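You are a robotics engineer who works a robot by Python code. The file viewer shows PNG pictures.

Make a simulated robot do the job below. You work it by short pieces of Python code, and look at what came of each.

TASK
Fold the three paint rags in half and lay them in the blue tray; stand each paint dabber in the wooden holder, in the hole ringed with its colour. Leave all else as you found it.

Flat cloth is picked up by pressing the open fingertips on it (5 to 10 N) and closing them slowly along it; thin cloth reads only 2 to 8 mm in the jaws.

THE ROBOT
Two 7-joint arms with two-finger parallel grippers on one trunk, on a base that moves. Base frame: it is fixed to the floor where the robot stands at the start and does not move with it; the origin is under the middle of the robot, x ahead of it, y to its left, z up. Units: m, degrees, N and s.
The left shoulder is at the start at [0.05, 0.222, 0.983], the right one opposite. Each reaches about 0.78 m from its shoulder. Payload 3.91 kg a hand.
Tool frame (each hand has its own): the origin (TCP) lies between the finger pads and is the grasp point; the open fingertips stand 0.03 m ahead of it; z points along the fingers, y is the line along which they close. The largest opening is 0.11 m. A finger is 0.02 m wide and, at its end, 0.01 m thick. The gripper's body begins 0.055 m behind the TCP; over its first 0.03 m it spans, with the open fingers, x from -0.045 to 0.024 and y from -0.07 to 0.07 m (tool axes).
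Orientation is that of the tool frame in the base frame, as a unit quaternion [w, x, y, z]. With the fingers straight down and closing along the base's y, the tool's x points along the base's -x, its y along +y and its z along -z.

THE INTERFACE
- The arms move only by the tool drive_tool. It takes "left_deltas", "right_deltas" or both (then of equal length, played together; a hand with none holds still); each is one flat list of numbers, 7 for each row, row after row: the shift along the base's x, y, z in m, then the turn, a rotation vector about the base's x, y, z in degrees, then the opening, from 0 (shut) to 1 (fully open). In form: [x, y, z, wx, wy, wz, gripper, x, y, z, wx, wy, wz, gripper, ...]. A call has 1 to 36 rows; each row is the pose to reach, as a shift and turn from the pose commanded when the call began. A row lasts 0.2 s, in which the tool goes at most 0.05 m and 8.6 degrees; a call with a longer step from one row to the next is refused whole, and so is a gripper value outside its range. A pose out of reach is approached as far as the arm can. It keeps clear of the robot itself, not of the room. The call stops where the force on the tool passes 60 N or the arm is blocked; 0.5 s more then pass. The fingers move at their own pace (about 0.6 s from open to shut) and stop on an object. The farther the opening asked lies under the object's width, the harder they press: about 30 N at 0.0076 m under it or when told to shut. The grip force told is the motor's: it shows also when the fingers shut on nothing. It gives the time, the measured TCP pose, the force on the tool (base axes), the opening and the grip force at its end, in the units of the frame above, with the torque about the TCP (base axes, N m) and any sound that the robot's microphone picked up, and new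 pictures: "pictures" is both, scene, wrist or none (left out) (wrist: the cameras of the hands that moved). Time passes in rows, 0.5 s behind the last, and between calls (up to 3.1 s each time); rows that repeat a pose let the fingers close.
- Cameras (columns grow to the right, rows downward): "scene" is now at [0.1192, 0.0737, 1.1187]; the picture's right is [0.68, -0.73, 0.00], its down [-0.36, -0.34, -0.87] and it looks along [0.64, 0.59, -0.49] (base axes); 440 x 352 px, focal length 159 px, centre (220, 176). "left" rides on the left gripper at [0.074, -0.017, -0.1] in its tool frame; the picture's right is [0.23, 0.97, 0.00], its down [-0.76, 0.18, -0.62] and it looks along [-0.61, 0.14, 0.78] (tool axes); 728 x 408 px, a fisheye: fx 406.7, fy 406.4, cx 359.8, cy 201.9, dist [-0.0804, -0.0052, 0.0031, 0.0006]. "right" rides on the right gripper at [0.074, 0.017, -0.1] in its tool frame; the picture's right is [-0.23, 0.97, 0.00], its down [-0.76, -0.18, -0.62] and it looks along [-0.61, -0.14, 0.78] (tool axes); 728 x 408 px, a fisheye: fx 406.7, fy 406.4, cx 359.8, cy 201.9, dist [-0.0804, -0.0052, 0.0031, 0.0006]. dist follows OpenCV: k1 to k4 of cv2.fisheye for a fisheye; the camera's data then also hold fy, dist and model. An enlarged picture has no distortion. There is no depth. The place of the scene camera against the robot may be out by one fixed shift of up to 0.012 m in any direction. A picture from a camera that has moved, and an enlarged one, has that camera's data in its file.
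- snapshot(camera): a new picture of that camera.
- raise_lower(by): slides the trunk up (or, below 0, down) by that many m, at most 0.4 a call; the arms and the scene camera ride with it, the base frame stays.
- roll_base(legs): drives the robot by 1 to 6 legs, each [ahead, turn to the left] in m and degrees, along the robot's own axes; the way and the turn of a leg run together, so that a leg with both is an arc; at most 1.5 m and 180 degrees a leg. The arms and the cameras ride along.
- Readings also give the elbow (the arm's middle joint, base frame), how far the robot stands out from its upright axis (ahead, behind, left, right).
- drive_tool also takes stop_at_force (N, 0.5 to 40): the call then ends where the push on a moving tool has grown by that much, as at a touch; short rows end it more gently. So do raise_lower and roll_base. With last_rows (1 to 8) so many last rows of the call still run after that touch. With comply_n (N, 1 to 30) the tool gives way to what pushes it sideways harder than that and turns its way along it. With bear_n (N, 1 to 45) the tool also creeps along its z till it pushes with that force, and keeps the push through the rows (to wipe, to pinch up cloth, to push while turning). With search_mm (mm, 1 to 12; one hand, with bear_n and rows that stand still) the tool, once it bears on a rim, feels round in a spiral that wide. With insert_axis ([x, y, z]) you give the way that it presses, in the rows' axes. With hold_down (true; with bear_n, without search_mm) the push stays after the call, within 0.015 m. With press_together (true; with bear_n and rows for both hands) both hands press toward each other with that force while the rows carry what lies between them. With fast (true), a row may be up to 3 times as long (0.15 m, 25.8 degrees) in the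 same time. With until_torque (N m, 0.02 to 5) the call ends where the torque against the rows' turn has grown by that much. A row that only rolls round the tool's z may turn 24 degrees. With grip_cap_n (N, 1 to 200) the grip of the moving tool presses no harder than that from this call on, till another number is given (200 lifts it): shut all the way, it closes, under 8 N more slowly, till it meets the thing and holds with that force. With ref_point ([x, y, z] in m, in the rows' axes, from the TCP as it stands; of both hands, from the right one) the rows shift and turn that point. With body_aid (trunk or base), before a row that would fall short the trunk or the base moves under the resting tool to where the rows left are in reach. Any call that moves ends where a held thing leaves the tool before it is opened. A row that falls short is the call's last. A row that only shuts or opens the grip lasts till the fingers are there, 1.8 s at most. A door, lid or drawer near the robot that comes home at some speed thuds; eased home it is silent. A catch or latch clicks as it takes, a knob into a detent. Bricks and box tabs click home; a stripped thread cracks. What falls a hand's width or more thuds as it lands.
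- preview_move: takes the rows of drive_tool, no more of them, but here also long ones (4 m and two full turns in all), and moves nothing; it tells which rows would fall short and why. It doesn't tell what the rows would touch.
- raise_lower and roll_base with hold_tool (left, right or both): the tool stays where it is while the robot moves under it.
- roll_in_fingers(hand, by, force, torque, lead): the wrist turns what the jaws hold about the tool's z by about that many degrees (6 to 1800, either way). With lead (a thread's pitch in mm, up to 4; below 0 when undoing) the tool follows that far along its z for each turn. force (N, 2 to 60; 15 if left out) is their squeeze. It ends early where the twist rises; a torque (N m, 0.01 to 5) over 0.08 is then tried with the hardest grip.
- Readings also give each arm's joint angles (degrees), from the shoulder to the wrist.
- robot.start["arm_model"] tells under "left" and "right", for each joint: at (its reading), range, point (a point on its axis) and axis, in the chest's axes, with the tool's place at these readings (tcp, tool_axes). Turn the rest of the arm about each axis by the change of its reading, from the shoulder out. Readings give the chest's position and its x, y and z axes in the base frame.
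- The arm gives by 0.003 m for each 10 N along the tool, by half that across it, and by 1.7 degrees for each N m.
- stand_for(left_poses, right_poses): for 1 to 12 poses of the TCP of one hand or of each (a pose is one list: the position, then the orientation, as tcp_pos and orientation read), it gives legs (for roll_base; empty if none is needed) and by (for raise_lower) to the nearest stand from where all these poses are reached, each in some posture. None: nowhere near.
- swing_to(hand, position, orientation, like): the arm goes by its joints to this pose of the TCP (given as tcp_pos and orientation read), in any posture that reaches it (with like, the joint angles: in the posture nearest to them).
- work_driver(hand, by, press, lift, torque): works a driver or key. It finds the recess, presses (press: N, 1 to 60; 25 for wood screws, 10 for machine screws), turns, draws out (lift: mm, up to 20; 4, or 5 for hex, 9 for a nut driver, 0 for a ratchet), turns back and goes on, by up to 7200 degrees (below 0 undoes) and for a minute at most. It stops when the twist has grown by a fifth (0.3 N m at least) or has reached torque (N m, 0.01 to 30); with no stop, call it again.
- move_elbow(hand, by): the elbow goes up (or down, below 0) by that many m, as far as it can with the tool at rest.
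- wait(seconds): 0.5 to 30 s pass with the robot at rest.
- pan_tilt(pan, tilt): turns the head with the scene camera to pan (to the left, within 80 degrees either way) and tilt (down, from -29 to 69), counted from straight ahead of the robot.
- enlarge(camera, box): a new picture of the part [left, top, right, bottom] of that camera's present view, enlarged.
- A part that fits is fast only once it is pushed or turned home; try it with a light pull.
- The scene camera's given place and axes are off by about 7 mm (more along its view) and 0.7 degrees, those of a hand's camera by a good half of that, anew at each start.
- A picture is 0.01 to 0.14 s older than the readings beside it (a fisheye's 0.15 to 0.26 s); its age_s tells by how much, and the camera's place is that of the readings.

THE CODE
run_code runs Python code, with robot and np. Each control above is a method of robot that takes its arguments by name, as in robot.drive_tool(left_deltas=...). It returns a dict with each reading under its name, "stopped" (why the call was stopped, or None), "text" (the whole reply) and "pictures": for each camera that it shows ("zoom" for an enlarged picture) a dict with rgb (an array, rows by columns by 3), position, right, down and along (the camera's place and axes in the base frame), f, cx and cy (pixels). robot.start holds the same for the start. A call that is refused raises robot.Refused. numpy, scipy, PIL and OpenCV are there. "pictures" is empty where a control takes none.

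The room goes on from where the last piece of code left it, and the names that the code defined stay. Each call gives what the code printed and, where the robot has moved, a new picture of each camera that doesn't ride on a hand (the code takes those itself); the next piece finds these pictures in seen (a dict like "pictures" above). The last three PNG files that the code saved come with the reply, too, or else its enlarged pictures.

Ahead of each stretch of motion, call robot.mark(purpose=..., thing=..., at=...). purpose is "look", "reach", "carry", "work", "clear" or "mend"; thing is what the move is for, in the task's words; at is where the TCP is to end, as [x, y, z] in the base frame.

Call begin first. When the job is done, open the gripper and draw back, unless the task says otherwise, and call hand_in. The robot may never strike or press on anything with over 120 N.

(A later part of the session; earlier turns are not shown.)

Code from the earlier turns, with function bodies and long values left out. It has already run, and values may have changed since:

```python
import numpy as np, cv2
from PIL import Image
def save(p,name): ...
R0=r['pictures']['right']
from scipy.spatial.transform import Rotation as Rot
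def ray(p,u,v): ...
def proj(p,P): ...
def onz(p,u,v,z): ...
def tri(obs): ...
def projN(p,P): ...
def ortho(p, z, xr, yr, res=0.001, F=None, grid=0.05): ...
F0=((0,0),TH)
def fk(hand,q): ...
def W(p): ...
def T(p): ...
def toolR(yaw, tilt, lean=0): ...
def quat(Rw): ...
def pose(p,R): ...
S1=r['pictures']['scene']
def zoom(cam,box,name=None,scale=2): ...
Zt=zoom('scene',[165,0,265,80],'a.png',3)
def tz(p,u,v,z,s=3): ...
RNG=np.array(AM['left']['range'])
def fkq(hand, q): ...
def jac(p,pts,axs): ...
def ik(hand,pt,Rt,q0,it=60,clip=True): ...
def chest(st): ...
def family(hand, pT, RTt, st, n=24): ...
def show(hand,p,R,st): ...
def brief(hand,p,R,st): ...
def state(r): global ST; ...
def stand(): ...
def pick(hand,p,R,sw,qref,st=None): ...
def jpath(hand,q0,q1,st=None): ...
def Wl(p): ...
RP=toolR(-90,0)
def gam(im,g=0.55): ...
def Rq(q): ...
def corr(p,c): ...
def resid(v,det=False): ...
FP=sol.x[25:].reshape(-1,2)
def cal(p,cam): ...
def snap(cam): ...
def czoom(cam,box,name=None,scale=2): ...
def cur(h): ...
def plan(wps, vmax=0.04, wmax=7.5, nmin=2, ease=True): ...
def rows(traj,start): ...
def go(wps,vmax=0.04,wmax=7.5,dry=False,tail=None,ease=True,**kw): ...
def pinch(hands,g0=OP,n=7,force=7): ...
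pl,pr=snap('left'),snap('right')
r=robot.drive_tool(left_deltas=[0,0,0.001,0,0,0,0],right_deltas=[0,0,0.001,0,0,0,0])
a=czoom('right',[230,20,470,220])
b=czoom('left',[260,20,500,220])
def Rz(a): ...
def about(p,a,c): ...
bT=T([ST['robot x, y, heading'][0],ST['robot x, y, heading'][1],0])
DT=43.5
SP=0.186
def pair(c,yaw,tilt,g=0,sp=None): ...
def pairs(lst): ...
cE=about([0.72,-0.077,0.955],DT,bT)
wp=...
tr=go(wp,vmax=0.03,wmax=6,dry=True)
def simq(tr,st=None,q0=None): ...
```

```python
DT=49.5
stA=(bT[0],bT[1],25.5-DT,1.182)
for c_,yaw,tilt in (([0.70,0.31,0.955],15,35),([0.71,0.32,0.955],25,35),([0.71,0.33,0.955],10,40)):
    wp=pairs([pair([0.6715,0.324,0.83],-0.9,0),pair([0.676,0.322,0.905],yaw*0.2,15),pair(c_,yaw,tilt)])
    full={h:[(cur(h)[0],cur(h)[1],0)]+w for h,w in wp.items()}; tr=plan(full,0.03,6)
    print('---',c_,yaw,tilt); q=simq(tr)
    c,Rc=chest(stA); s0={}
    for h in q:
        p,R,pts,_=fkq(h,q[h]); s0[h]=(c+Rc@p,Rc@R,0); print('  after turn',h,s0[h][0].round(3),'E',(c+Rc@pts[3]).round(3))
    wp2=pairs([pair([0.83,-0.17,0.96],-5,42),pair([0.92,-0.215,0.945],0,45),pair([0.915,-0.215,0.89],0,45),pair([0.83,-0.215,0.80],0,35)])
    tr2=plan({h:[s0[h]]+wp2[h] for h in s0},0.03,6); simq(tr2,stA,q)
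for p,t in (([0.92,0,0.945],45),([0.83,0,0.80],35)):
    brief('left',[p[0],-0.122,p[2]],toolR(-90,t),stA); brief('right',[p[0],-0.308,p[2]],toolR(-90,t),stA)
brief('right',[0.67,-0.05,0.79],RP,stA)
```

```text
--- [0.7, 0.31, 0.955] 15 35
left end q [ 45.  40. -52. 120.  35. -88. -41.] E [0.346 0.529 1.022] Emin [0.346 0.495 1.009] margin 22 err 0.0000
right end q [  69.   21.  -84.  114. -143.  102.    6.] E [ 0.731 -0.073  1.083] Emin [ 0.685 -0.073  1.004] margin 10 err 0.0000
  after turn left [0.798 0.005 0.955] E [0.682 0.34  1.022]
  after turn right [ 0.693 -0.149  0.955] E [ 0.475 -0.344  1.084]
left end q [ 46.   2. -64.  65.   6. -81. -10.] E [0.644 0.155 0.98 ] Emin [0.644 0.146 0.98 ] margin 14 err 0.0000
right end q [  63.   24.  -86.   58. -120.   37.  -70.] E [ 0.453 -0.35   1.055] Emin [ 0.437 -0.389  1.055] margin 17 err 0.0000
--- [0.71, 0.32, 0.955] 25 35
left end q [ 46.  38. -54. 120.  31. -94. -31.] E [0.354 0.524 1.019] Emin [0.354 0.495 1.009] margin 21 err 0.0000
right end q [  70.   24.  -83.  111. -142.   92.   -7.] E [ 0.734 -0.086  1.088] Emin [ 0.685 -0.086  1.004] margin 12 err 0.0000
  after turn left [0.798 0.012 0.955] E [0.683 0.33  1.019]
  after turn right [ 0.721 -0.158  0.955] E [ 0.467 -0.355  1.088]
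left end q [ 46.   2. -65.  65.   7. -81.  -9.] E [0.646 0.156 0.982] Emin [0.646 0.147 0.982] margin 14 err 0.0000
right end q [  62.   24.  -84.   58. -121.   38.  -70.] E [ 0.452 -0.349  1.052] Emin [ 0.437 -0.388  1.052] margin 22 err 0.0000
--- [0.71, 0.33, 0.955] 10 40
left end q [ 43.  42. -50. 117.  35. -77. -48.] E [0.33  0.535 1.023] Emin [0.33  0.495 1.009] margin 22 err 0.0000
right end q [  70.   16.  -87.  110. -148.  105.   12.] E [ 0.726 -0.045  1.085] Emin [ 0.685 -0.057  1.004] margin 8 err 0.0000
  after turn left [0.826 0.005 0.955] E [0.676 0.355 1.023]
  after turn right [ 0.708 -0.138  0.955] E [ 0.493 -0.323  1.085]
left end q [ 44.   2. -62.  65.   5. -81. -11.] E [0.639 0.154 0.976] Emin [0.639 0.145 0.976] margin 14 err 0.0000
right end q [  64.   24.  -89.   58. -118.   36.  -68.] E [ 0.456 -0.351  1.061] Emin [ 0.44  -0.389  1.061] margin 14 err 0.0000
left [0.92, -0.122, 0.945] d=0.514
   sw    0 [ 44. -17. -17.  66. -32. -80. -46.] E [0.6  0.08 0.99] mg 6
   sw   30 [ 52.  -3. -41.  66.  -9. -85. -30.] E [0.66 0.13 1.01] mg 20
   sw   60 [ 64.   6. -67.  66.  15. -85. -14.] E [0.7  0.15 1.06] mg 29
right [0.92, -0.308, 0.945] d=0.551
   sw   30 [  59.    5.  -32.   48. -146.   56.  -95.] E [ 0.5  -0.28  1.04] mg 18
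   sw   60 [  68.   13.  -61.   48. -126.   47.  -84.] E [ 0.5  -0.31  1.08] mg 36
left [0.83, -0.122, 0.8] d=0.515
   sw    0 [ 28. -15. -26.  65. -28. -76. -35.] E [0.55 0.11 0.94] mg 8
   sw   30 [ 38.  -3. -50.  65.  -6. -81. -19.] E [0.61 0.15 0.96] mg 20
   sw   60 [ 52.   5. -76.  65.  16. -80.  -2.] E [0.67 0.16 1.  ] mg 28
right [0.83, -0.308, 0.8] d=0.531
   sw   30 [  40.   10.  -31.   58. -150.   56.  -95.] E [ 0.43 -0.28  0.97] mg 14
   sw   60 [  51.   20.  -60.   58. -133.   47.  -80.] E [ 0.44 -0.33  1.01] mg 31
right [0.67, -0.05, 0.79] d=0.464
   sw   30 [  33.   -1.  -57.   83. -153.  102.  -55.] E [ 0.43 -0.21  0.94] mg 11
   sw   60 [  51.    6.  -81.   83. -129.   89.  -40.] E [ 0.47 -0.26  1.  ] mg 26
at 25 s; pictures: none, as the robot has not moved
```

```python
cL,yawL,tiltL=[0.70,0.295,0.955],30,42
pz=pair(cL,yawL,tiltL)
d,res=family('right',pz['right'][0],pz['right'][1],stand(),28)
for sw,q,E,mg in res:
    if q[5]>0 and q[0]>0 and sw<80: print(round(sw),q.round(0),E.round(3),'after',about(E,-DT,bT).round(3),round(mg))
wp=pairs([pair([0.6715,0.324,0.83],-0.9,0),pair([0.676,0.32,0.905],5,15),pz])
tr=go(wp,vmax=0.03,wmax=6,dry=True); simq(tr)
robot.mark(purpose='work',thing='white paint rag',at=Wl(pz['left'][0]))
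r=go(wp,vmax=0.03,wmax=6)
Image.fromarray(np.vstack([snap('right')['rgb'],snap('left')['rgb']])).save('c.png')
czoom('scene',[130,70,300,206],'a.png',2)
```

```text
-15 [  9. -20. -21. 119. 156.  92. -86.] [0.462 0.015 0.911] after [ 0.369 -0.082  0.911] 3
-8 [ 12. -14. -25. 119. 160.  94. -79.] [ 0.487 -0.005  0.905] after [ 0.37  -0.113  0.905] 4
0 [ 15.  -8. -28. 119. 164.  97. -73.] [ 0.512 -0.023  0.903] after [ 0.372 -0.145  0.903] 0
52 [  46.   24.  -62.  119. -164.   97.  -27.] [ 0.683 -0.115  0.994] after [ 0.413 -0.334  0.994] 0
60 [  52.   27.  -68.  119. -160.   95.  -21.] [ 0.702 -0.12   1.02 ] after [ 0.422 -0.351  1.02 ] 4
68 [  59.   29.  -76.  119. -156.   92.  -15.] [ 0.717 -0.122  1.047] after [ 0.43  -0.365  1.047] 8
75 [  66.   30.  -83.  119. -152.   89.   -9.] [ 0.73  -0.121  1.076] after [ 0.439 -0.374  1.076] 12
11 rows every row is in reach
left end q [ 43.  35. -59. 127.  17. -99. -21.] E [0.356 0.511 1.003] Emin [0.351 0.496 1.003] margin 16 err 0.0000
right end q [  69.   30.  -86.  119. -151.   88.   -7.] E [ 0.734 -0.121  1.088] Emin [ 0.686 -0.121  1.004] margin 12 err 0.0000
t 27.9 stopped None | base T [0.3104 0.0679] 25.5 chest [0.3115 0.0713 1.1807] snd []
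  left tcp [0.6524 0.3754 0.9524] F [ 1.  -1.2  1. ] gap 0.0022 19.8 elb [0.354 0.511 0.999] q [41.9, 34.9, -58.4, 127.7, 16.3, -99.1, -21.3]
  right tcp [0.7464 0.2146 0.9535] F [-0.5  0.8 -0.6] gap 0.0022 29.9 elb [ 0.739 -0.119  1.099] q [72.2, 30.3, -89.4, 119.6, -149.5, 86.6, -4.2]
at 29 s; pictures: scene, c.png, a.png
```

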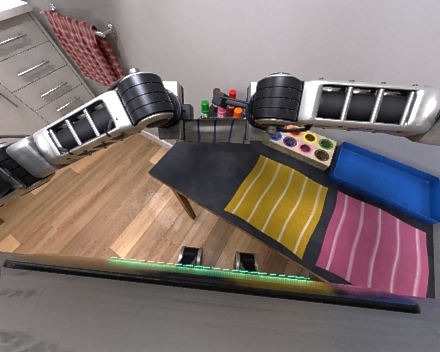

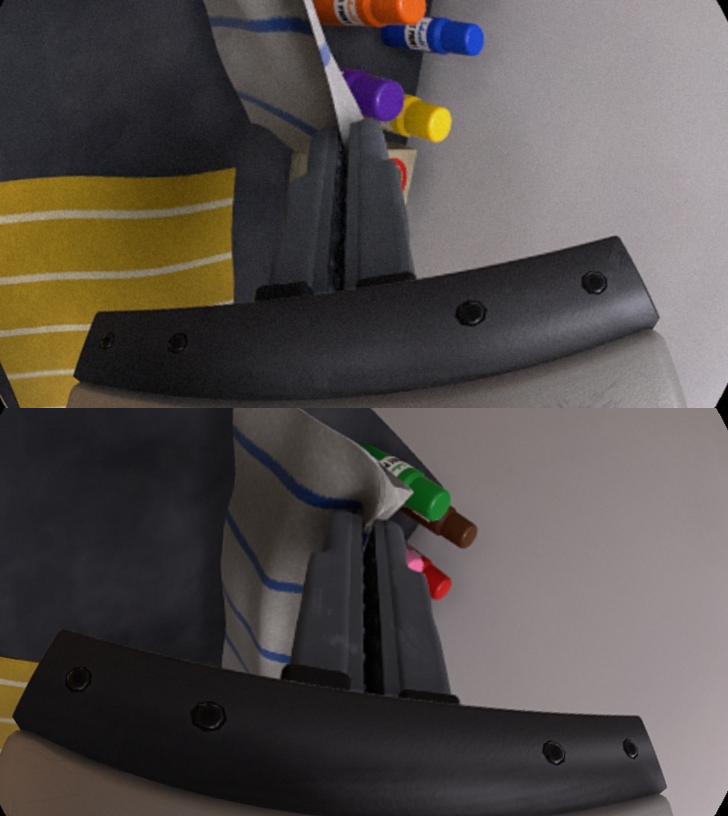

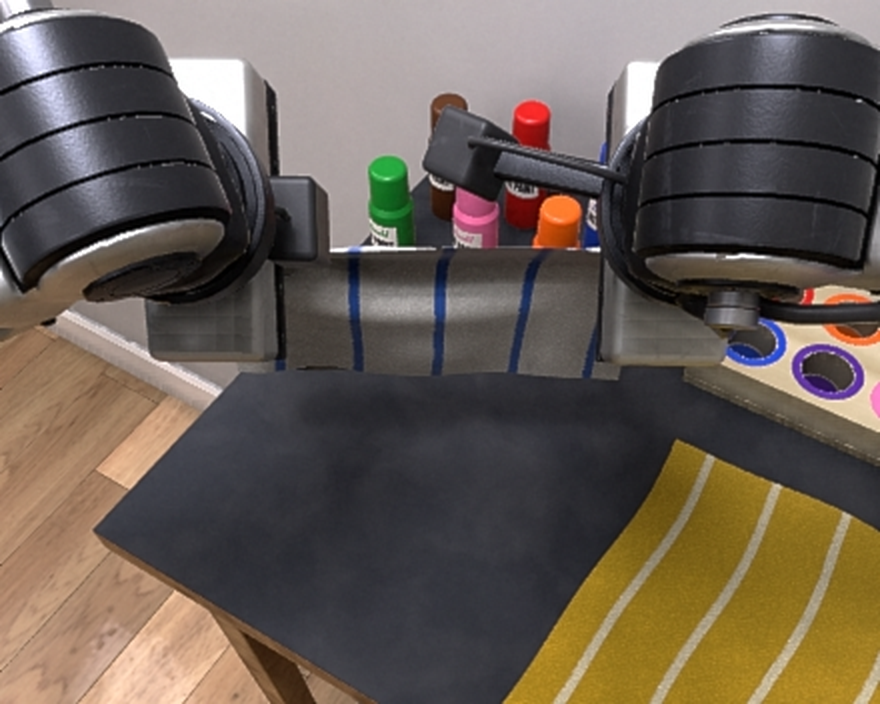

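```python
S4=snap('scene'); Zt4=czoom('scene',[315,130,440,230],'a.png',3)
S1c=cal(S1,'scene'); R0c=cal(R0,'right'); Ztc=cal(Zt,'scene'); ZT=0.76
print('door frame foot',tz(S1c,780,610,0),'door',tz(S1c,880,850,0))
print('baseboard foot R0',T(onz(R0c,378,175,0)),T(onz(R0c,272,27,0)))
for h in (0.035,0.04,0.045):
    print(h,'rim near',tz(Ztc,165,470,ZT+h),tz(Ztc,1080,365,ZT+h),'far',tz(Ztc,100,211,ZT+h),tz(Ztc,985,125,ZT+h),'left',tz(Ztc,68,235,ZT+h),tz(Ztc,128,450,ZT+h),'right',tz(Ztc,1030,143,ZT+h),tz(Ztc,1097,230,ZT+h))
print('bottom',tz(Ztc,175,618,ZT),tz(Ztc,1060,512,ZT),'table back',tz(Ztc,70,361,ZT),'table right',tz(Ztc,1225,510,ZT))
Image.fromarray(np.hstack([ortho(p,0.80,(0.75,1.02),(-0.42,0.0),res=0.0006,F=F0) for p in (Ztc,Zt4)])).save('b.png')
def swivel_to(h,p,R,st,sw,qref):
    x=pick(h,p,R,sw,qref,st); return None if x is None else x[1]
for cpost,z in (([0.74,-0.13],1.02),([0.78,-0.15],1.02)):
    pre=pair(about([cpost[0],cpost[1],z],DT,bT),DT,45)
    tr=plan({h:[(cur(h)[0],cur(h)[1],0),pre[h]] for h in pre},0.03,6); print('---',cpost); q=simq(tr)
    post=pair([cpost[0],cpost[1],z],0,45)
    for sw in (15,20,25,30):
        qq=swivel_to('right',post['right'][0],post['right'][1],stA,sw,q['right'])
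        if qq is None or qq[5]<0: continue
        c,Rc=chest(stA); print(' sw',sw,qq.round(0),(c+Rc@fkq('right',qq)[2][3]).round(3))
        wp2=pairs([pair([0.85,-0.18,0.985],0,45),pair([0.92,-0.215,0.93],0,45),pair([0.915,-0.215,0.88],0,45),pair([0.83,-0.215,0.79],0,35)])
        simq(plan({h:[post[h]]+wp2[h] for h in post},0.03,6),stA,{'left':q['left'],'right':qq})
```

```text
door frame foot [ 0.3723 -0.4058  0.    ] door [-0.103  -0.4111  0.    ]
baseboard foot R0 [ 0.9629 -0.411   0.    ] [ 0.4022 -0.3818  0.    ]
0.035 rim near [ 0.8043 -0.084   0.795 ] [ 0.8033 -0.3356  0.795 ] far [ 0.9734 -0.0885  0.795 ] [ 0.9711 -0.3643  0.795 ] left [ 0.9585 -0.0773  0.795 ] [ 0.8179 -0.0762  0.795 ] right [ 0.954  -0.3733  0.795 ] [ 0.8871 -0.371   0.795 ]
0.04 rim near [ 0.7907 -0.0832  0.8   ] [ 0.7897 -0.33    0.8   ] far [ 0.9564 -0.0877  0.8   ] [ 0.9542 -0.358   0.8   ] left [ 0.9418 -0.0767  0.8   ] [ 0.804  -0.0756  0.8   ] right [ 0.9374 -0.3668  0.8   ] [ 0.8719 -0.3646  0.8   ]
0.045 rim near [ 0.777  -0.0825  0.805 ] [ 0.776  -0.3243  0.805 ] far [ 0.9395 -0.0868  0.805 ] [ 0.9373 -0.3518  0.805 ] left [ 0.9252 -0.076   0.805 ] [ 0.7901 -0.075   0.805 ] right [ 0.9209 -0.3604  0.805 ] [ 0.8566 -0.3583  0.805 ]
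bottom [ 0.8118 -0.0797  0.76  ] [ 0.8087 -0.3371  0.76  ] table back [ 0.9797 -0.071   0.76  ] table right [ 0.7978 -0.3841  0.76  ]
--- [0.74, -0.13]
left end q [  81.   21.  -87.  120.   42. -115.   22.] E [0.479 0.493 1.139] Emin [0.371 0.484 0.997] margin 0 err 0.0079
right end q [  81.   44.  -85.  116. -132.   63.  -34.] E [ 0.738 -0.185  1.147] Emin [ 0.738 -0.185  1.108] margin 16 err 0.0000
 sw 15 [  32.    6.  -20.  115. -162.   97.  -84.] [ 0.414 -0.247  0.94 ]
left end q [ 63.   5. -96.  63.  32. -73.   9.] E [0.69  0.147 1.045] Emin [0.69  0.144 1.045] margin 4 err 0.0000
right end q [  38.    4.  -19.   56. -158.   57. -103.] E [ 0.439 -0.249  0.958] Emin [ 0.421 -0.254  0.945] margin 2 err 0.0000
 sw 20 [  33.   10.  -23.  115. -159.   96.  -80.] [ 0.411 -0.267  0.946]
left end q [ 63.   5. -96.  63.  32. -73.   9.] E [0.69  0.147 1.045] Emin [0.69  0.144 1.045] margin 4 err 0.0000
right end q [  38.    6.  -23.   56. -155.   56. -100.] E [ 0.437 -0.258  0.961] Emin [ 0.418 -0.269  0.951] margin 5 err 0.0000
 sw 25 [  35.   14.  -26.  115. -156.   94.  -76.] [ 0.407 -0.286  0.954]
left end q [ 63.   5. -96.  63.  32. -73.   9.] E [0.69  0.147 1.045] Emin [0.69  0.144 1.045] margin 4 err 0.0000
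right end q [  39.    8.  -27.   56. -153.   55.  -98.] E [ 0.436 -0.267  0.964] Emin [ 0.415 -0.286  0.959] margin 8 err 0.0000
 sw 30 [  37.   17.  -29.  115. -154.   92.  -72.] [ 0.405 -0.304  0.963]
left end q [ 63.   5. -96.  63.  32. -73.   9.] E [0.69  0.147 1.045] Emin [0.69  0.144 1.045] margin 4 err 0.0000
right end q [  40.   10.  -32.   56. -150.   54.  -96.] E [ 0.435 -0.276  0.968] Emin [ 0.412 -0.303  0.968] margin 11 err 0.0000
--- [0.78, -0.15]
left end q [  70.   19.  -75.  111.   29. -115.    5.] E [0.475 0.48  1.089] Emin [0.374 0.468 0.998] margin 0 err 0.0075
right end q [  82.   40.  -85.  105. -128.   59.  -41.] E [ 0.743 -0.167  1.148] Emin [ 0.741 -0.167  1.108] margin 17 err 0.0000
 sw 15 [  37.    5.  -19.  104. -161.   92.  -87.] [ 0.435 -0.253  0.957]
left end q [ 55.   5. -83.  63.  21. -77.   2.] E [0.674 0.154 1.015] Emin [0.674 0.149 1.015] margin 4 err 0.0000
right end q [  38.    4.  -19.   56. -158.   57. -103.] E [ 0.439 -0.249  0.958] Emin [ 0.439 -0.254  0.958] margin 3 err 0.0000
 sw 20 [  39.    9.  -22.  104. -158.   91.  -83.] [ 0.432 -0.271  0.962]
left end q [ 55.   5. -83.  63.  21. -77.   2.] E [0.674 0.154 1.015] Emin [0.674 0.149 1.015] margin 4 err 0.0000
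right end q [  38.    6.  -23.   56. -155.   56. -100.] E [ 0.437 -0.258  0.961] Emin [ 0.437 -0.27   0.961] margin 6 err 0.0000
 sw 25 [  40.   12.  -25.  104. -155.   89.  -79.] [ 0.428 -0.288  0.97 ]
left end q [ 55.   5. -83.  63.  21. -77.   2.] E [0.674 0.154 1.015] Emin [0.674 0.149 1.015] margin 4 err 0.0000
right end q [  39.    8.  -27.   56. -153.   55.  -98.] E [ 0.436 -0.268  0.964] Emin [ 0.434 -0.287  0.964] margin 9 err 0.0000
 sw 30 [  42.   16.  -29.  104. -152.   87.  -76.] [ 0.425 -0.305  0.979]
left end q [ 55.   5. -83.  63.  21. -77.   2.] E [0.674 0.154 1.015] Emin [0.674 0.149 1.015] margin 4 err 0.0000
right end q [  40.   10.  -32.   56. -150.   54.  -95.] E [ 0.435 -0.277  0.968] Emin [ 0.431 -0.303  0.968] margin 12 err 0.0000
at 29 s; pictures: a.png, b.png
```

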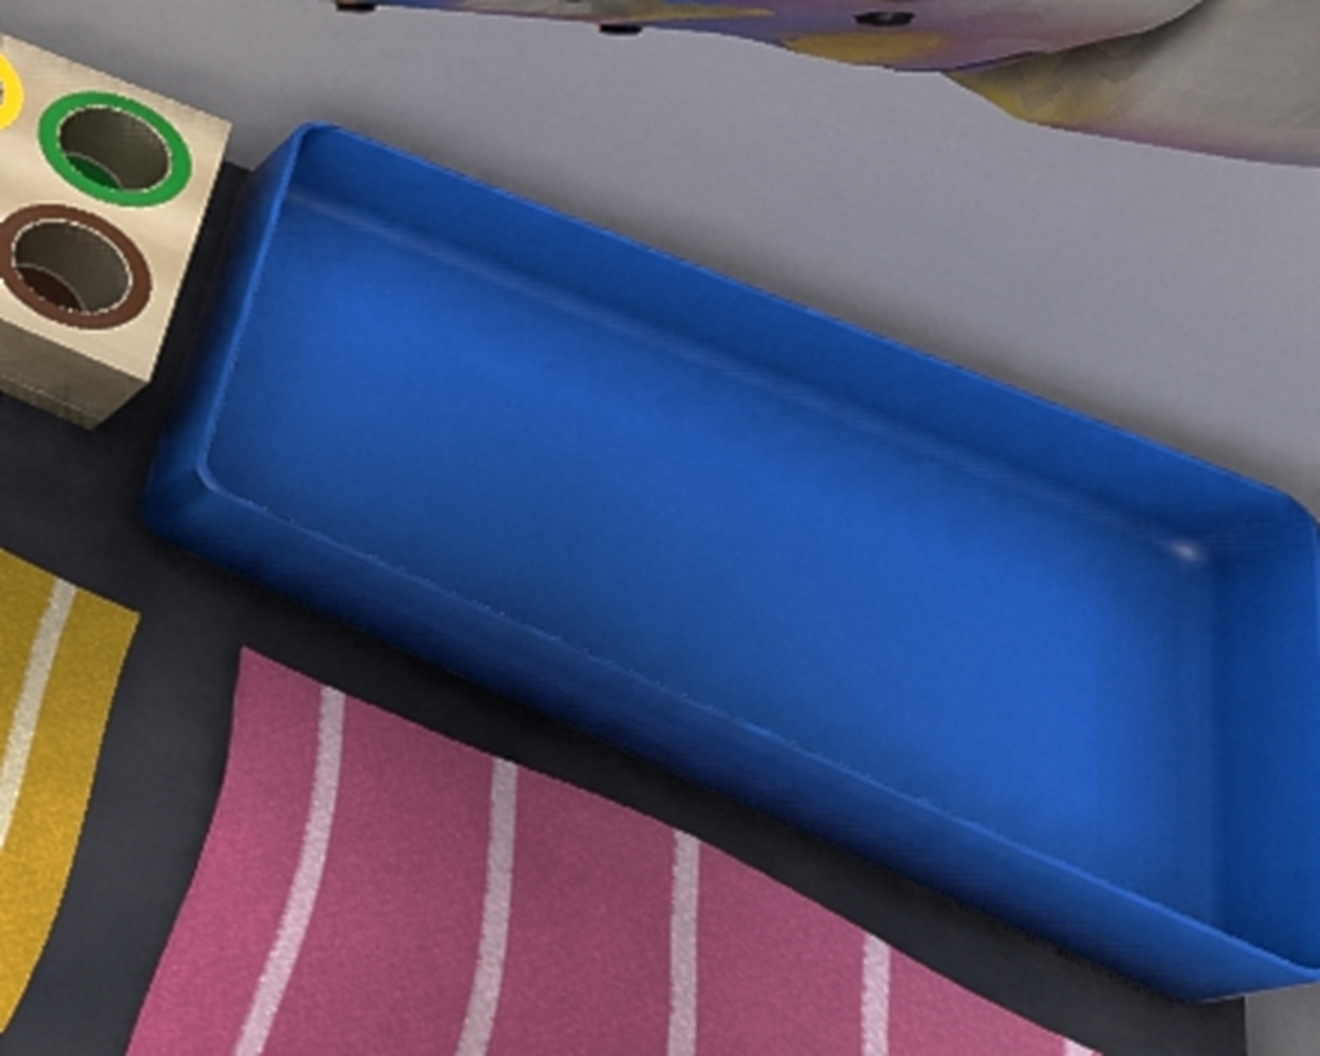

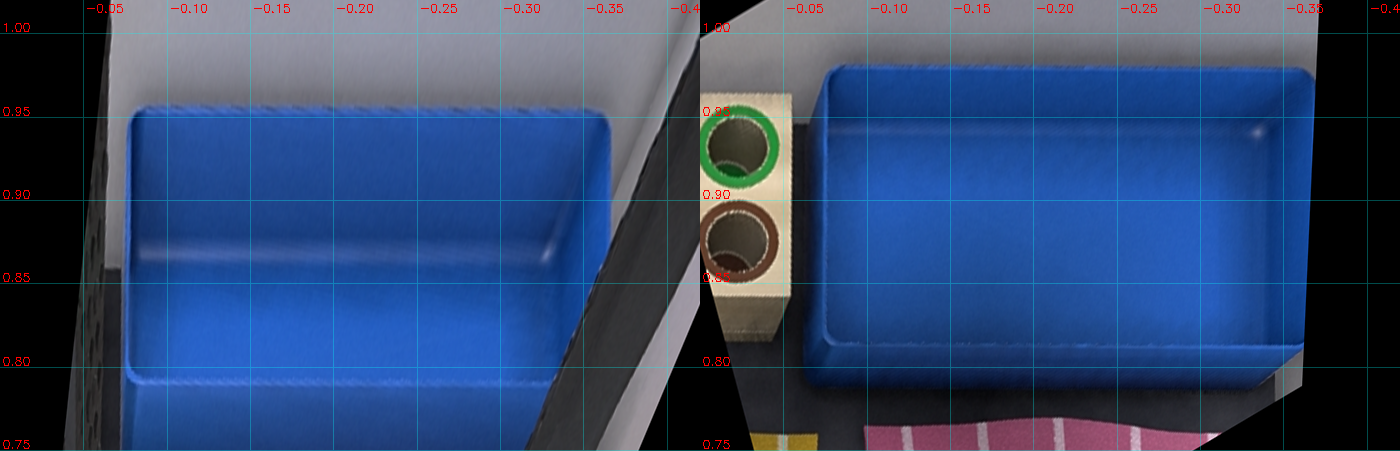

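```python
pre=pair(about([0.78,-0.15,1.03],DT,bT),DT-5,50)
mid=pair([0.725,0.275,1.015],37,46)
wp=pairs([mid,pre]); tr=go(wp,vmax=0.03,wmax=6,dry=True); q=simq(tr)
d,res=family('right',pre['right'][0],pre['right'][1],stand(),28)
for sw,qq,E,mg in res:
    if qq[5]>0 and qq[0]>0 and sw<60: print(round(sw),qq.round(0),E.round(3),'after',about(E,-DT,bT).round(3),round(mg))
print('pink FL view1',tz(Ztc,324,642,0.761),'view2',tz(Zt4,243,647,0.761),'BA',FP[28])
```

```text
6 rows every row is in reach
left end q [  62.   18.  -67.  113.   15. -115.   -8.] E [0.462 0.474 1.053] Emin [0.373 0.474 1.   ] margin 0 err 0.0037
right end q [  80.   42.  -84.  110. -138.   62.  -31.] E [ 0.74  -0.173  1.142] Emin [ 0.74  -0.175  1.11 ] margin 17 err 0.0000
22 [  36.   11.  -24.  110. -162.   88.  -76.] [ 0.644 -0.071  0.955] after [ 0.421 -0.276  0.955] 2
30 [  39.   16.  -29.  110. -158.   86.  -70.] [ 0.661 -0.092  0.968] after [ 0.416 -0.302  0.968] 6
38 [  42.   22.  -35.  110. -155.   84.  -64.] [ 0.677 -0.111  0.985] after [ 0.413 -0.327  0.985] 9
45 [  47.   26.  -41.  110. -151.   81.  -59.] [ 0.692 -0.128  1.004] after [ 0.409 -0.349  1.004] 13
52 [  51.   31.  -47.  110. -148.   78.  -53.] [ 0.705 -0.142  1.027] after [ 0.407 -0.369  1.027] 16
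pink FL view1 [ 0.7861 -0.1169  0.761 ] view2 [ 0.7946 -0.1169  0.761 ] BA [ 0.7951 -0.117 ]
at 29 s; pictures: scene
```

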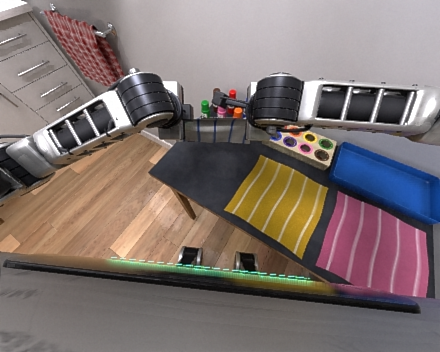

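```python
pre=pair(about([0.785,-0.15,1.03],DT,bT),DT-2,50)
wp=pairs([pair([0.728,0.273,1.015],38,46),pre]); tr=go(wp,vmax=0.03,wmax=6,dry=True)
robot.mark(purpose='carry',thing='white paint rag',at=Wl(pre['left'][0]))
r=go(wp,vmax=0.03,wmax=6)
if not r['stopped']:
    r=robot.move_elbow(hand='right',by=float(0.962-ST['right_elbow'][2])); state(r)
print('elbow after turn',about(T(ST['right_elbow']),-DT,bT))
Image.fromarray(np.vstack([snap('right')['rgb'],snap('left')['rgb']])).save('c.png')
```

```text
6 rows every row is in reach
t 30.8 stopped None | base T [0.3104 0.0678] 25.5 chest [0.3114 0.0711 1.1808] snd []
  left tcp [0.7161 0.3505 1.0294] F [ 1.1 -1.7  0.3] gap 0.0022 19.5 elb [0.47 0.48 1.08] q [68.4, 19.1, -73.5, 111.8, 21.3, -114.8, 0.0]
  right tcp [0.853  0.2244 1.0302] F [ 0.2  2.  -1.5] gap 0.0022 29.8 elb [ 0.741 -0.171  1.142] q [80.1, 41.1, -83.2, 107.6, -135.5, 58.4, -35.5]
t 32.8 stopped None | base T [0.3104 0.0678] 25.5 chest [0.3115 0.0711 1.181 ] snd []
  left tcp [0.7162 0.3501 1.0293] F [ 1.8 -2.  -0.6] gap 0.0022 20.9 elb [0.47 0.48 1.08] q [68.3, 19.1, -73.4, 111.8, 21.2, -114.8, -0.1]
  right tcp [0.853  0.2238 1.0298] F [ 0.1  1.9 -1.3] gap 0.0022 29.7 elb [ 0.66  -0.084  0.968] q [39.4, 14.9, -27.2, 107.7, -156.4, 84.9, -74.7]
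elbow after turn [ 0.4218 -0.2969  0.968 ]
at 33 s; pictures: scene, c.png
```

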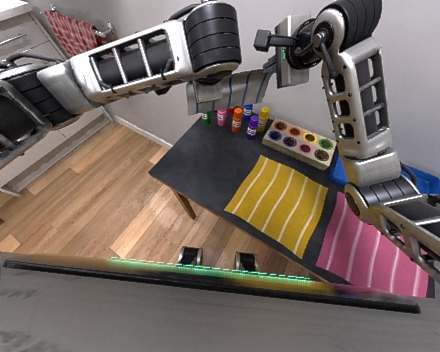

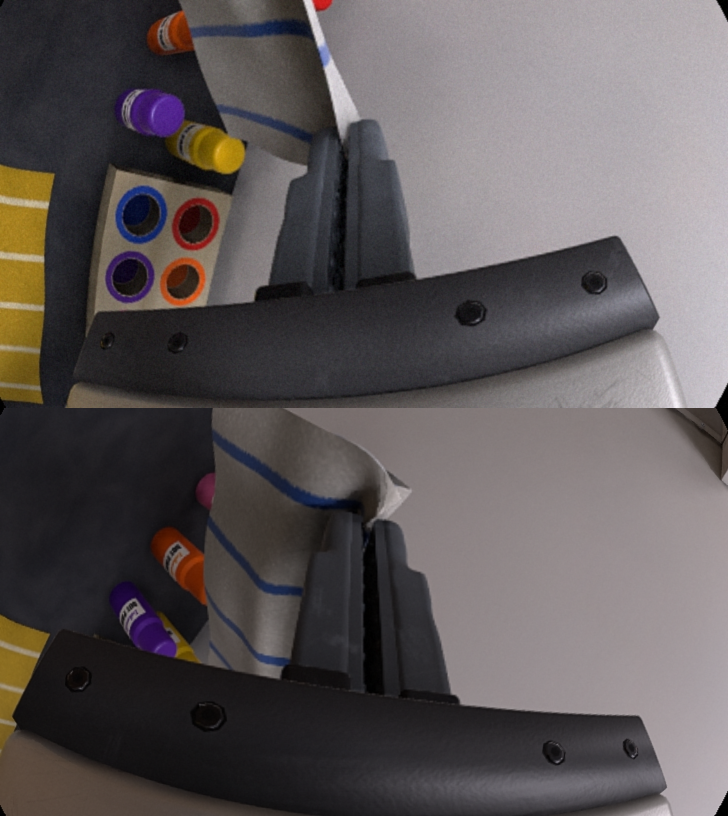

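```python
Zr5=czoom('scene',[175,50,295,146],'a.png',3)
Zh5=zoom('scene',[255,105,345,177]); Zd5=zoom('scene',[190,85,280,157])
R5=robot.snapshot(camera='right')['pictures']['right']; L5=robot.snapshot(camera='left')['pictures']['left']
Rh5=zoom('right',[80,70,300,310],'b.png',1)
pl,pr=snap('left'),snap('right')
```

```text
at 33 s; pictures: a.png, b.png
```

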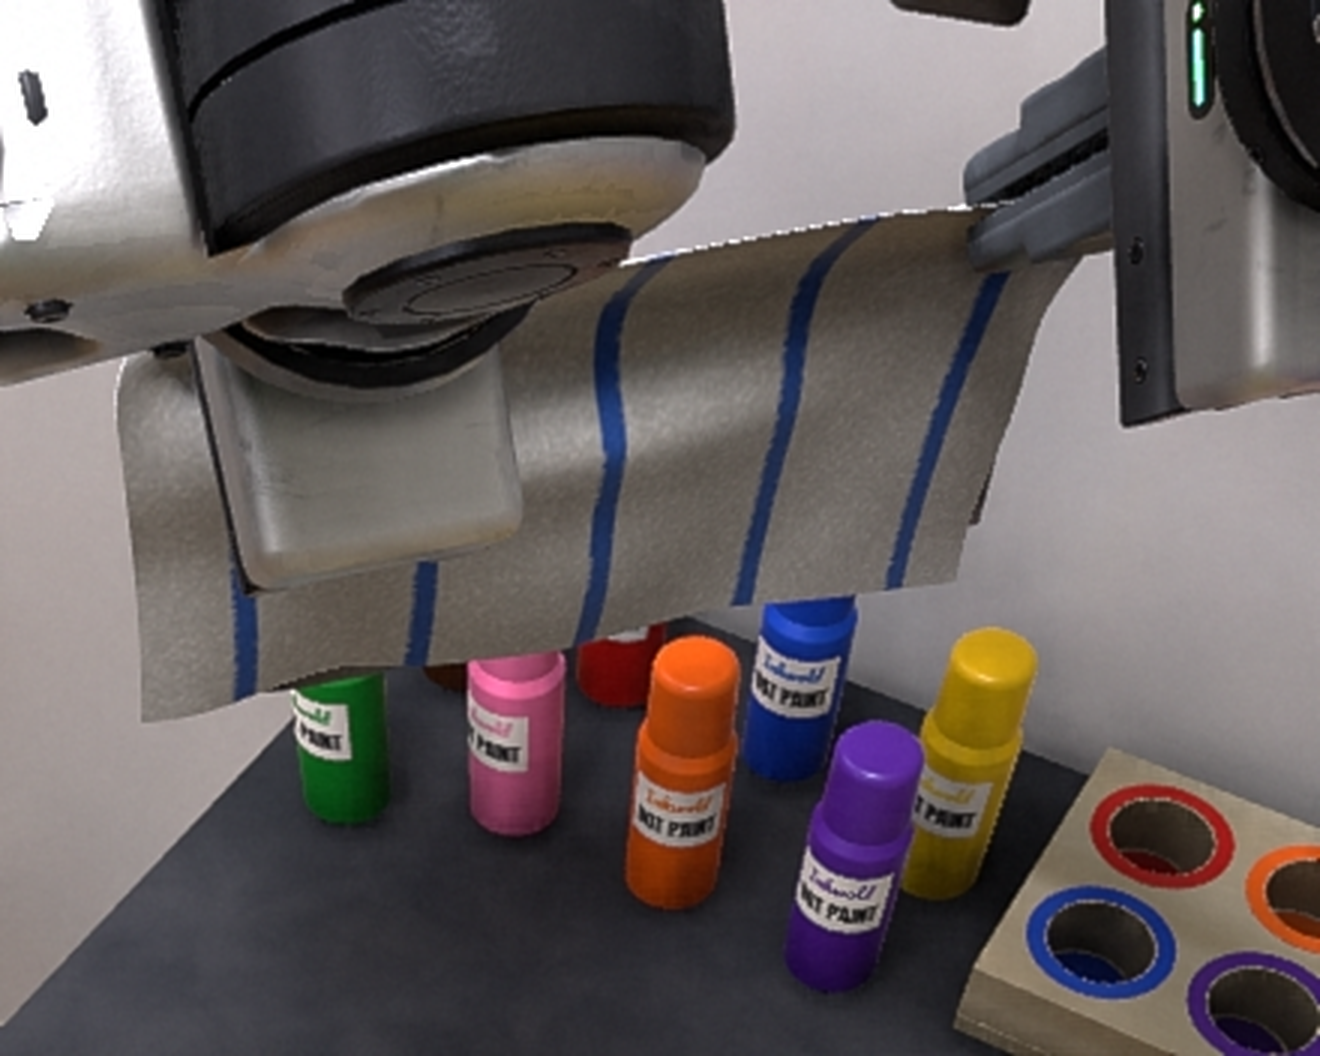

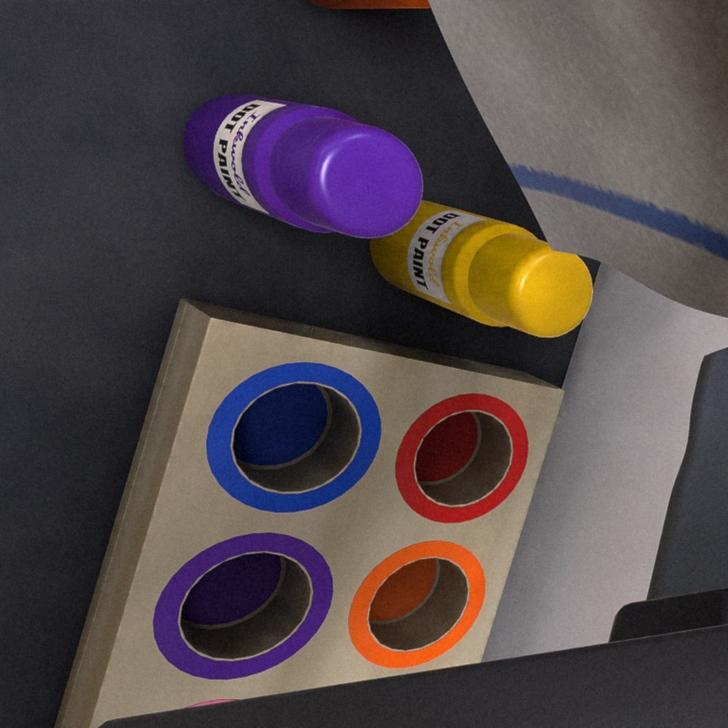

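```python
X,e=tri([(Zr5,893/3,588/3),(cal(Rh5,'right'),519,178)]); print('hem at right stripe',T(X),e)
X,e=tri([(Zr5,955/3,580/3),(cal(Rh5,'right'),552,250)]); print('near corner',T(X),e)
X,e=tri([(Zr5,978/3,521/3),(cal(Rh5,'right'),600,260)]); print('far corner?',T(X),e)
X,e=tri([(Zr5,742/3,604/3),(pr,192,32)]); print('hem 2nd stripe',T(X),e)
X,e=tri([(Zr5,243/3,695/3),(pl,213,438-408)]); print('hem left stripe',T(X),e)
X,e=tri([(Zr5,415/3,665/3),(pl,210,520-408)]); print('hem left stripe 2',T(X),e)
X,e=tri([(Zr5,878/3,748/3),(cal(Rh5,'right'),372,180)]); print('purple top',T(X),e)
for h in('left','right'): p,R,_=cur(h); print(h,'tip',p+0.03*R[:,2])
```

```text
hem at right stripe [0.8706 0.246  0.9019] [0.0002, 0.0002]
near corner [0.8853 0.2322 0.9004] [0.0004, 0.0004]
far corner? [0.888  0.2321 0.918 ] [0.0017, 0.0017]
hem 2nd stripe [0.8331 0.2787 0.9086] [0.0007, 0.0007]
hem left stripe [0.7184 0.3715 0.9198] [0.0006, 0.0006]
hem left stripe 2 [0.7593 0.3428 0.9127] [0.0005, 0.0005]
purple top [0.858  0.2354 0.8565] [0.0004, 0.0004]
left tip [0.7317 0.367  1.01  ]
right tip [0.8686 0.2407 1.0105]
at 33 s; pictures: none, as the robot has not moved
```

```python
robot.mark(purpose='carry',thing='white paint rag',at=Wl([0.785,-0.057,1.03]))
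r=robot.roll_base(legs=[[0.0,-49.5]]); state(r); print(r['stands out'])
Image.fromarray(np.vstack([snap('right')['rgb'],snap('left')['rgb']])).save('c.png')
Image.fromarray(r['pictures']['scene']['rgb']).resize((1320,1056),Image.LANCZOS).save('a.png')
```

```text
t 35.7 stopped None | base T [0.3106 0.0744] -23.0 chest [0.3106 0.0708 1.181 ] snd []
  left tcp [ 0.7882 -0.0482  1.0289] F [ 0.3 -1.9 -0.2] gap 0.0022 19.6 elb [0.723 0.222 1.08 ] q [68.2, 19.1, -73.4, 111.7, 21.2, -114.7, -0.1]
  right tcp [ 0.7836 -0.2338  1.03  ] F [ 0.9 -1.  -0.9] gap 0.0022 29.9 elb [ 0.424 -0.294  0.969] q [39.5, 15.1, -27.4, 107.7, -156.4, 84.7, -74.5]
[0.59, 0.29, 0.36, 0.36]
at 36 s; pictures: scene, c.png, a.png
```

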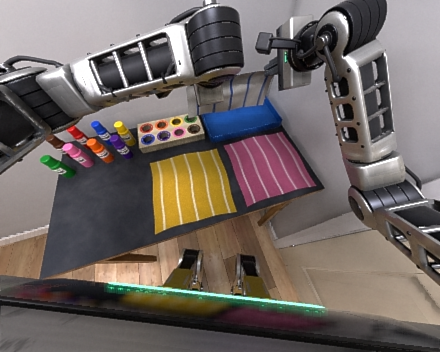

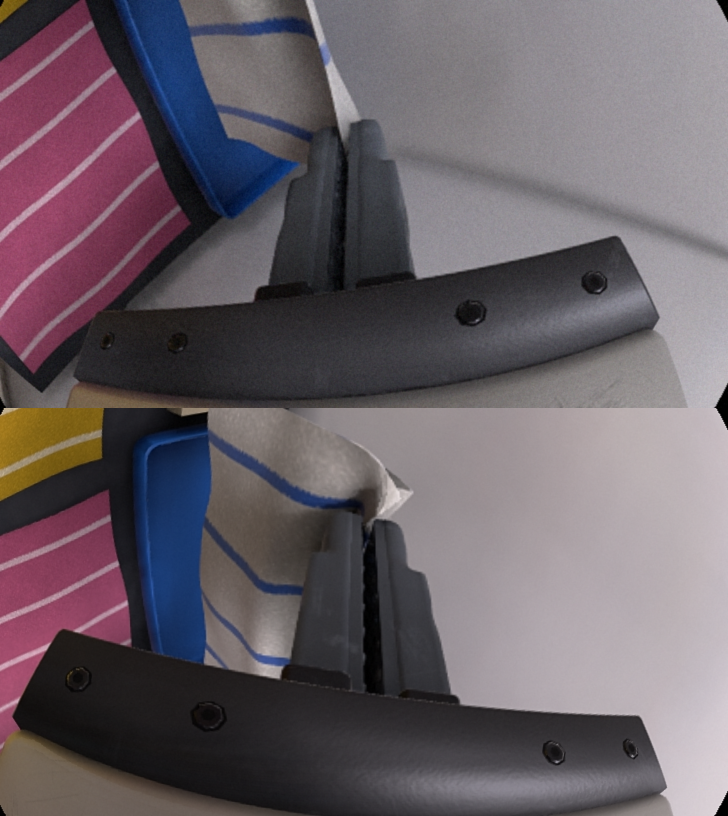

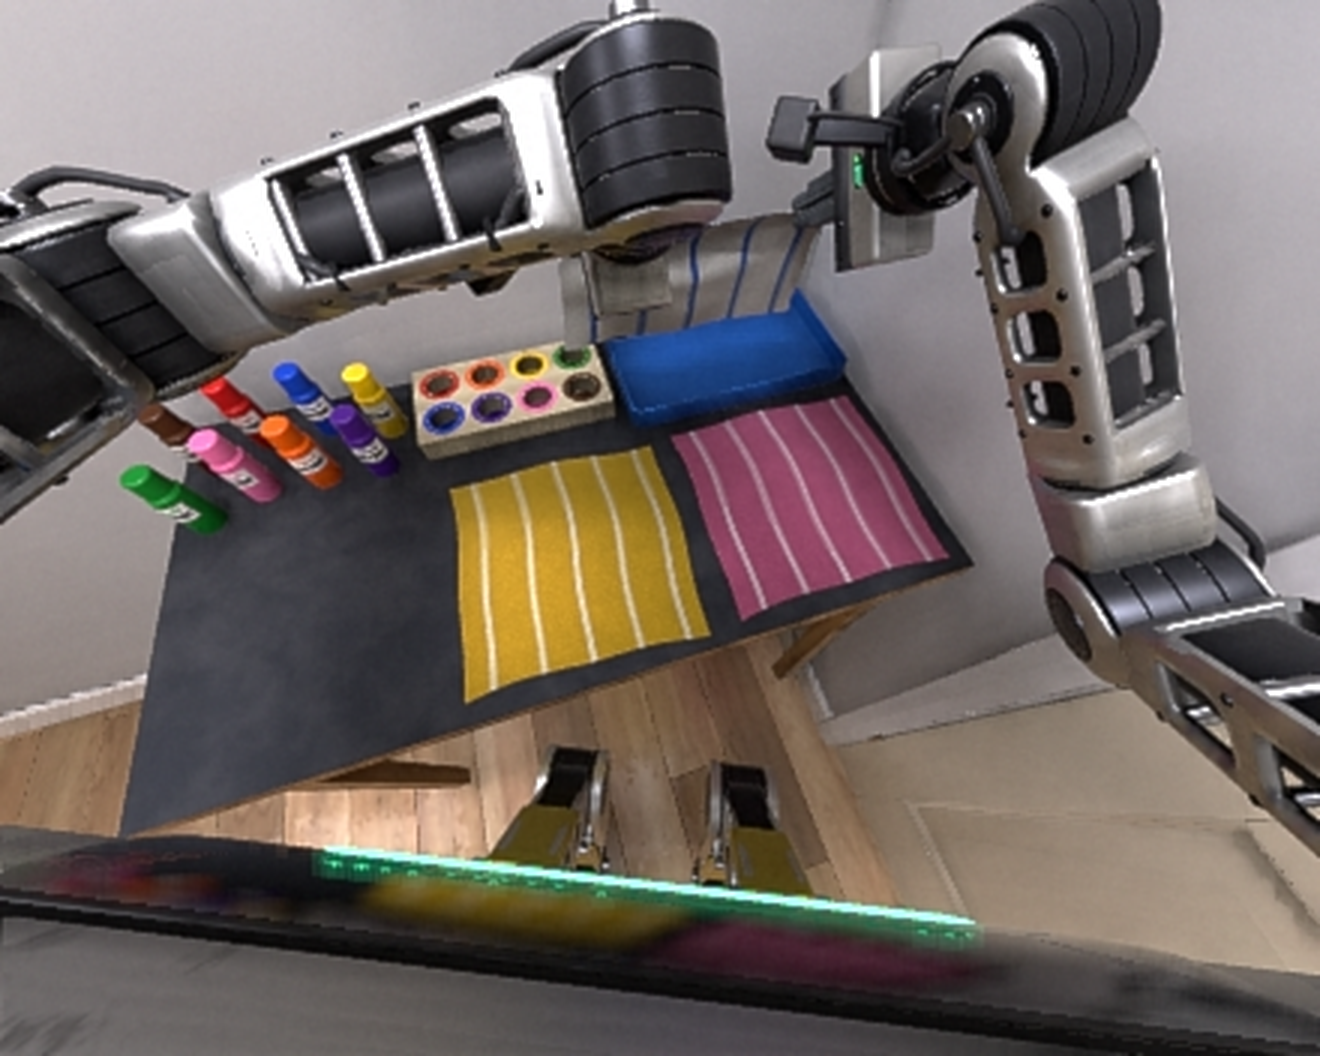

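```python
def tipair(x,y,z,tilt,g=0,yaw=0,sp=None):
    R=Rz(yaw)@toolR(-90,tilt); return pair(np.array([x,y,z])-0.03*R[:,2],yaw,tilt,g,sp)
Zy6=zoom('scene',[140,130,260,240]); Zp6=zoom('scene',[215,115,335,211]); Zh6=zoom('scene',[130,95,210,159]); Zd6=zoom('scene',[35,100,145,188])
YT=-0.223
wp=pairs([tipair(0.90,-0.20,0.975,52),tipair(0.955,YT,0.925,54),tipair(0.962,YT,0.880,54)])
tr=go(wp,vmax=0.03,wmax=6,dry=True); q=simq(tr)
lay=pairs([tipair(0.94,YT,0.850,48),tipair(0.905,YT,0.817,39),tipair(0.857,YT,0.782,28)])
simq(plan({h:[wp[h][-1]]+lay[h] for h in lay},0.018,5),None,q)
```

```text
9 rows every row is in reach
left end q [ 65.   2. -81.  53.  10. -72.  -2.] E [0.69  0.138 1.059] Emin [0.69  0.138 1.059] margin 3 err 0.0000
right end q [  56.    3.  -27.   38. -144.   37. -106.] E [ 0.501 -0.26   1.027] Emin [ 0.43  -0.296  0.974] margin 9 err 0.0000
left end q [ 57.   1. -75.  56.  27. -77.  -9.] E [0.671 0.142 1.024] Emin [0.671 0.138 1.024] margin 24 err 0.0000
right end q [  48.    8.  -31.   48. -149.   62.  -97.] E [ 0.469 -0.274  0.995] Emin [ 0.469 -0.274  0.995] margin 15 err 0.0000
at 37 s; pictures: scene, 084_zoom.png, 085_zoom.png, 086_zoom.png
```

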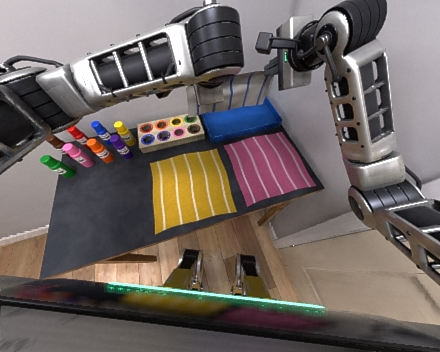

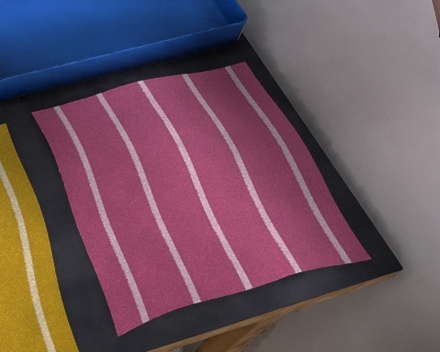

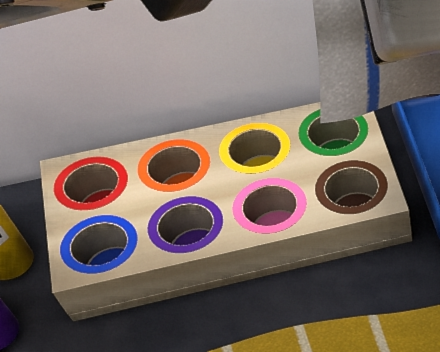

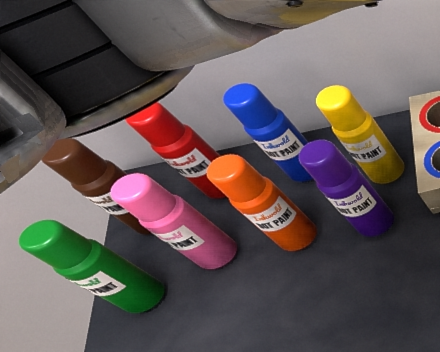

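```python
robot.mark(purpose='carry',thing='white paint rag',at=Wl(wp['left'][-1][0]))
r=go(wp,vmax=0.028,wmax=6)
Image.fromarray(np.vstack([snap('right')['rgb'],snap('left')['rgb']])).save('c.png')
czoom('scene',[180,70,310,174],'a.png',2)
```

```text
t 39.2 stopped None | base T [0.3106 0.0744] -23.0 chest [0.3106 0.0708 1.1815] snd []
  left tcp [ 0.9379 -0.1304  0.8976] F [ 0.5 -1.9  1.4] gap 0.0022 20.3 elb [0.688 0.138 1.057] q [64.6, 1.5, -79.3, 52.9, 9.4, -72.4, -3.1]
  right tcp [ 0.9374 -0.3159  0.8973] F [ 1.2 -1.7 -1.3] gap 0.0022 30.1 elb [ 0.5   -0.266  1.03 ] q [56.1, 4.5, -31.8, 38.4, -141.2, 36.0, -103.2]
at 40 s; pictures: scene, c.png, a.png
```

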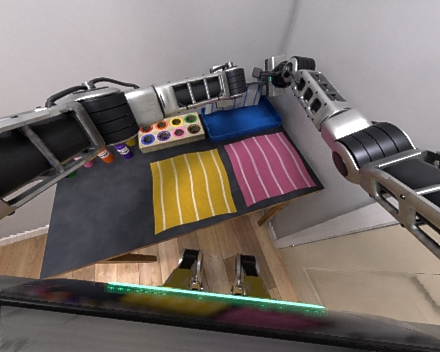

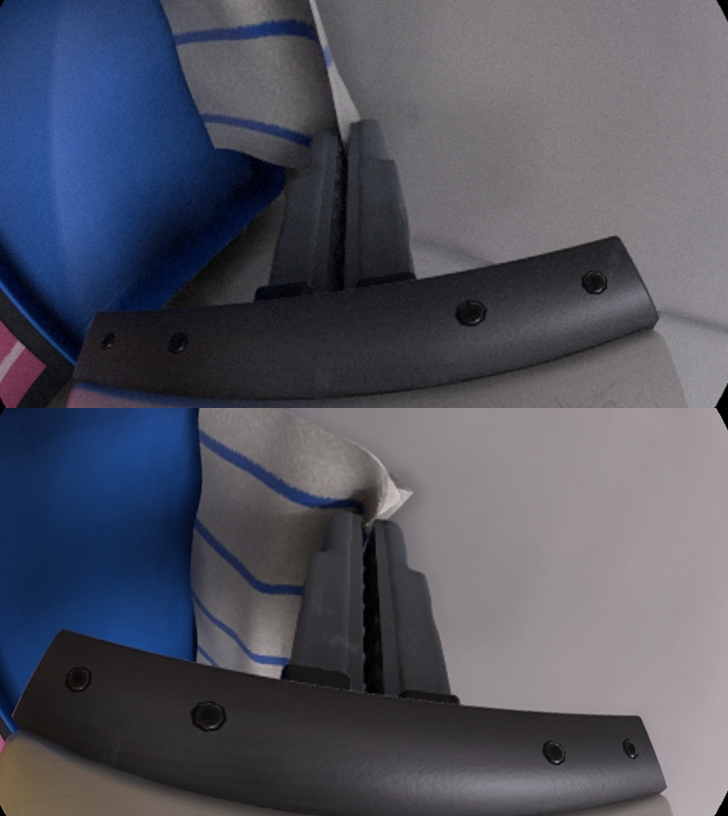

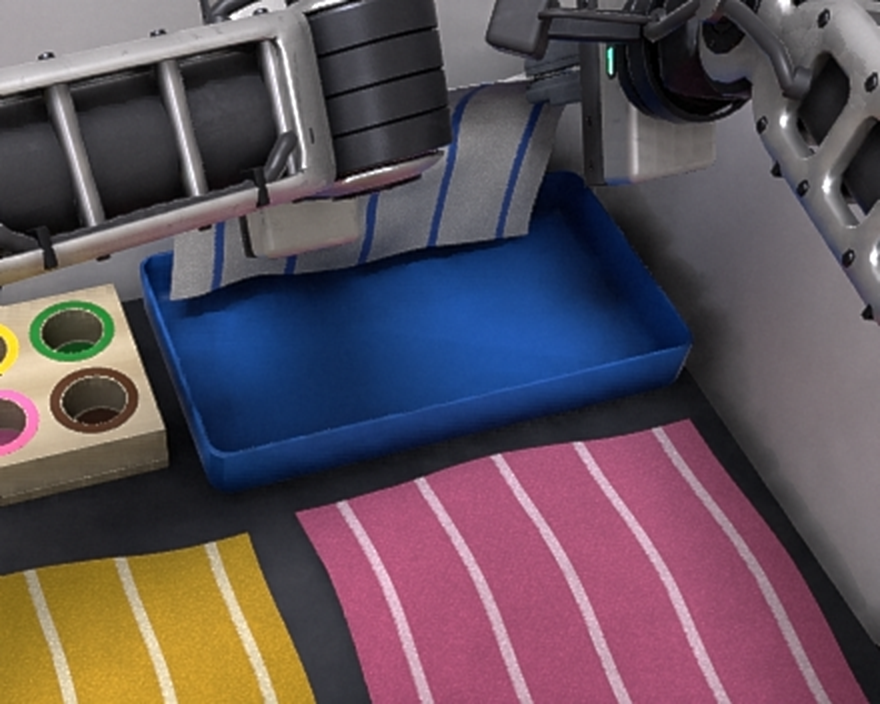

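```python
zz=czoom('scene',[180,70,310,174]); pl,pr=snap('left'),snap('right')
for o in ([(zz,499/2,238/2),(pr,203,118)],[(zz,432/2,246/2),(pr,174,39)],[(zz,216/2,288/2),(pl,200,435-408)]):
    X,e=tri(o); print(T(X),e)
lay=pairs([tipair(0.958,YT,0.862,52),tipair(0.938,YT,0.840,47),tipair(0.905,YT,0.812,39),tipair(0.859,YT,0.782,28)])
tr=go(lay,vmax=0.016,wmax=4,dry=True)
robot.mark(purpose='carry',thing='white paint rag',at=Wl(lay['left'][-1][0]))
r=go(lay,vmax=0.016,wmax=4)
Image.fromarray(np.vstack([snap('right')['rgb'],snap('left')['rgb']])).save('c.png')
czoom('scene',[180,70,310,174],'a.png',2)
```

```text
[ 0.968  -0.3211  0.7591] [0.0018, 0.0018]
[ 0.9635 -0.2676  0.7704] [0.0032, 0.0032]
[ 0.9714 -0.1246  0.7657] [0.0002, 0.0002]
9 rows every row is in reach
t 45.8 stopped None | base T [0.3106 0.0744] -23.0 chest [0.3108 0.0707 1.1804] snd []
  left tcp [ 0.8444 -0.1303  0.8084] F [ 0.5 -2.3 -0.1] gap 0.0022 19.8 elb [0.67  0.141 1.022] q [56.9, 0.6, -74.2, 55.9, 26.4, -77.4, -9.2]
  right tcp [ 0.8449 -0.3164  0.8083] F [ 2.2  1.2 -0.1] gap 0.0022 29.6 elb [ 0.469 -0.281  1.   ] q [49.4, 9.7, -35.8, 47.5, -144.7, 60.4, -96.3]
at 46 s; pictures: scene, c.png, a.png
```

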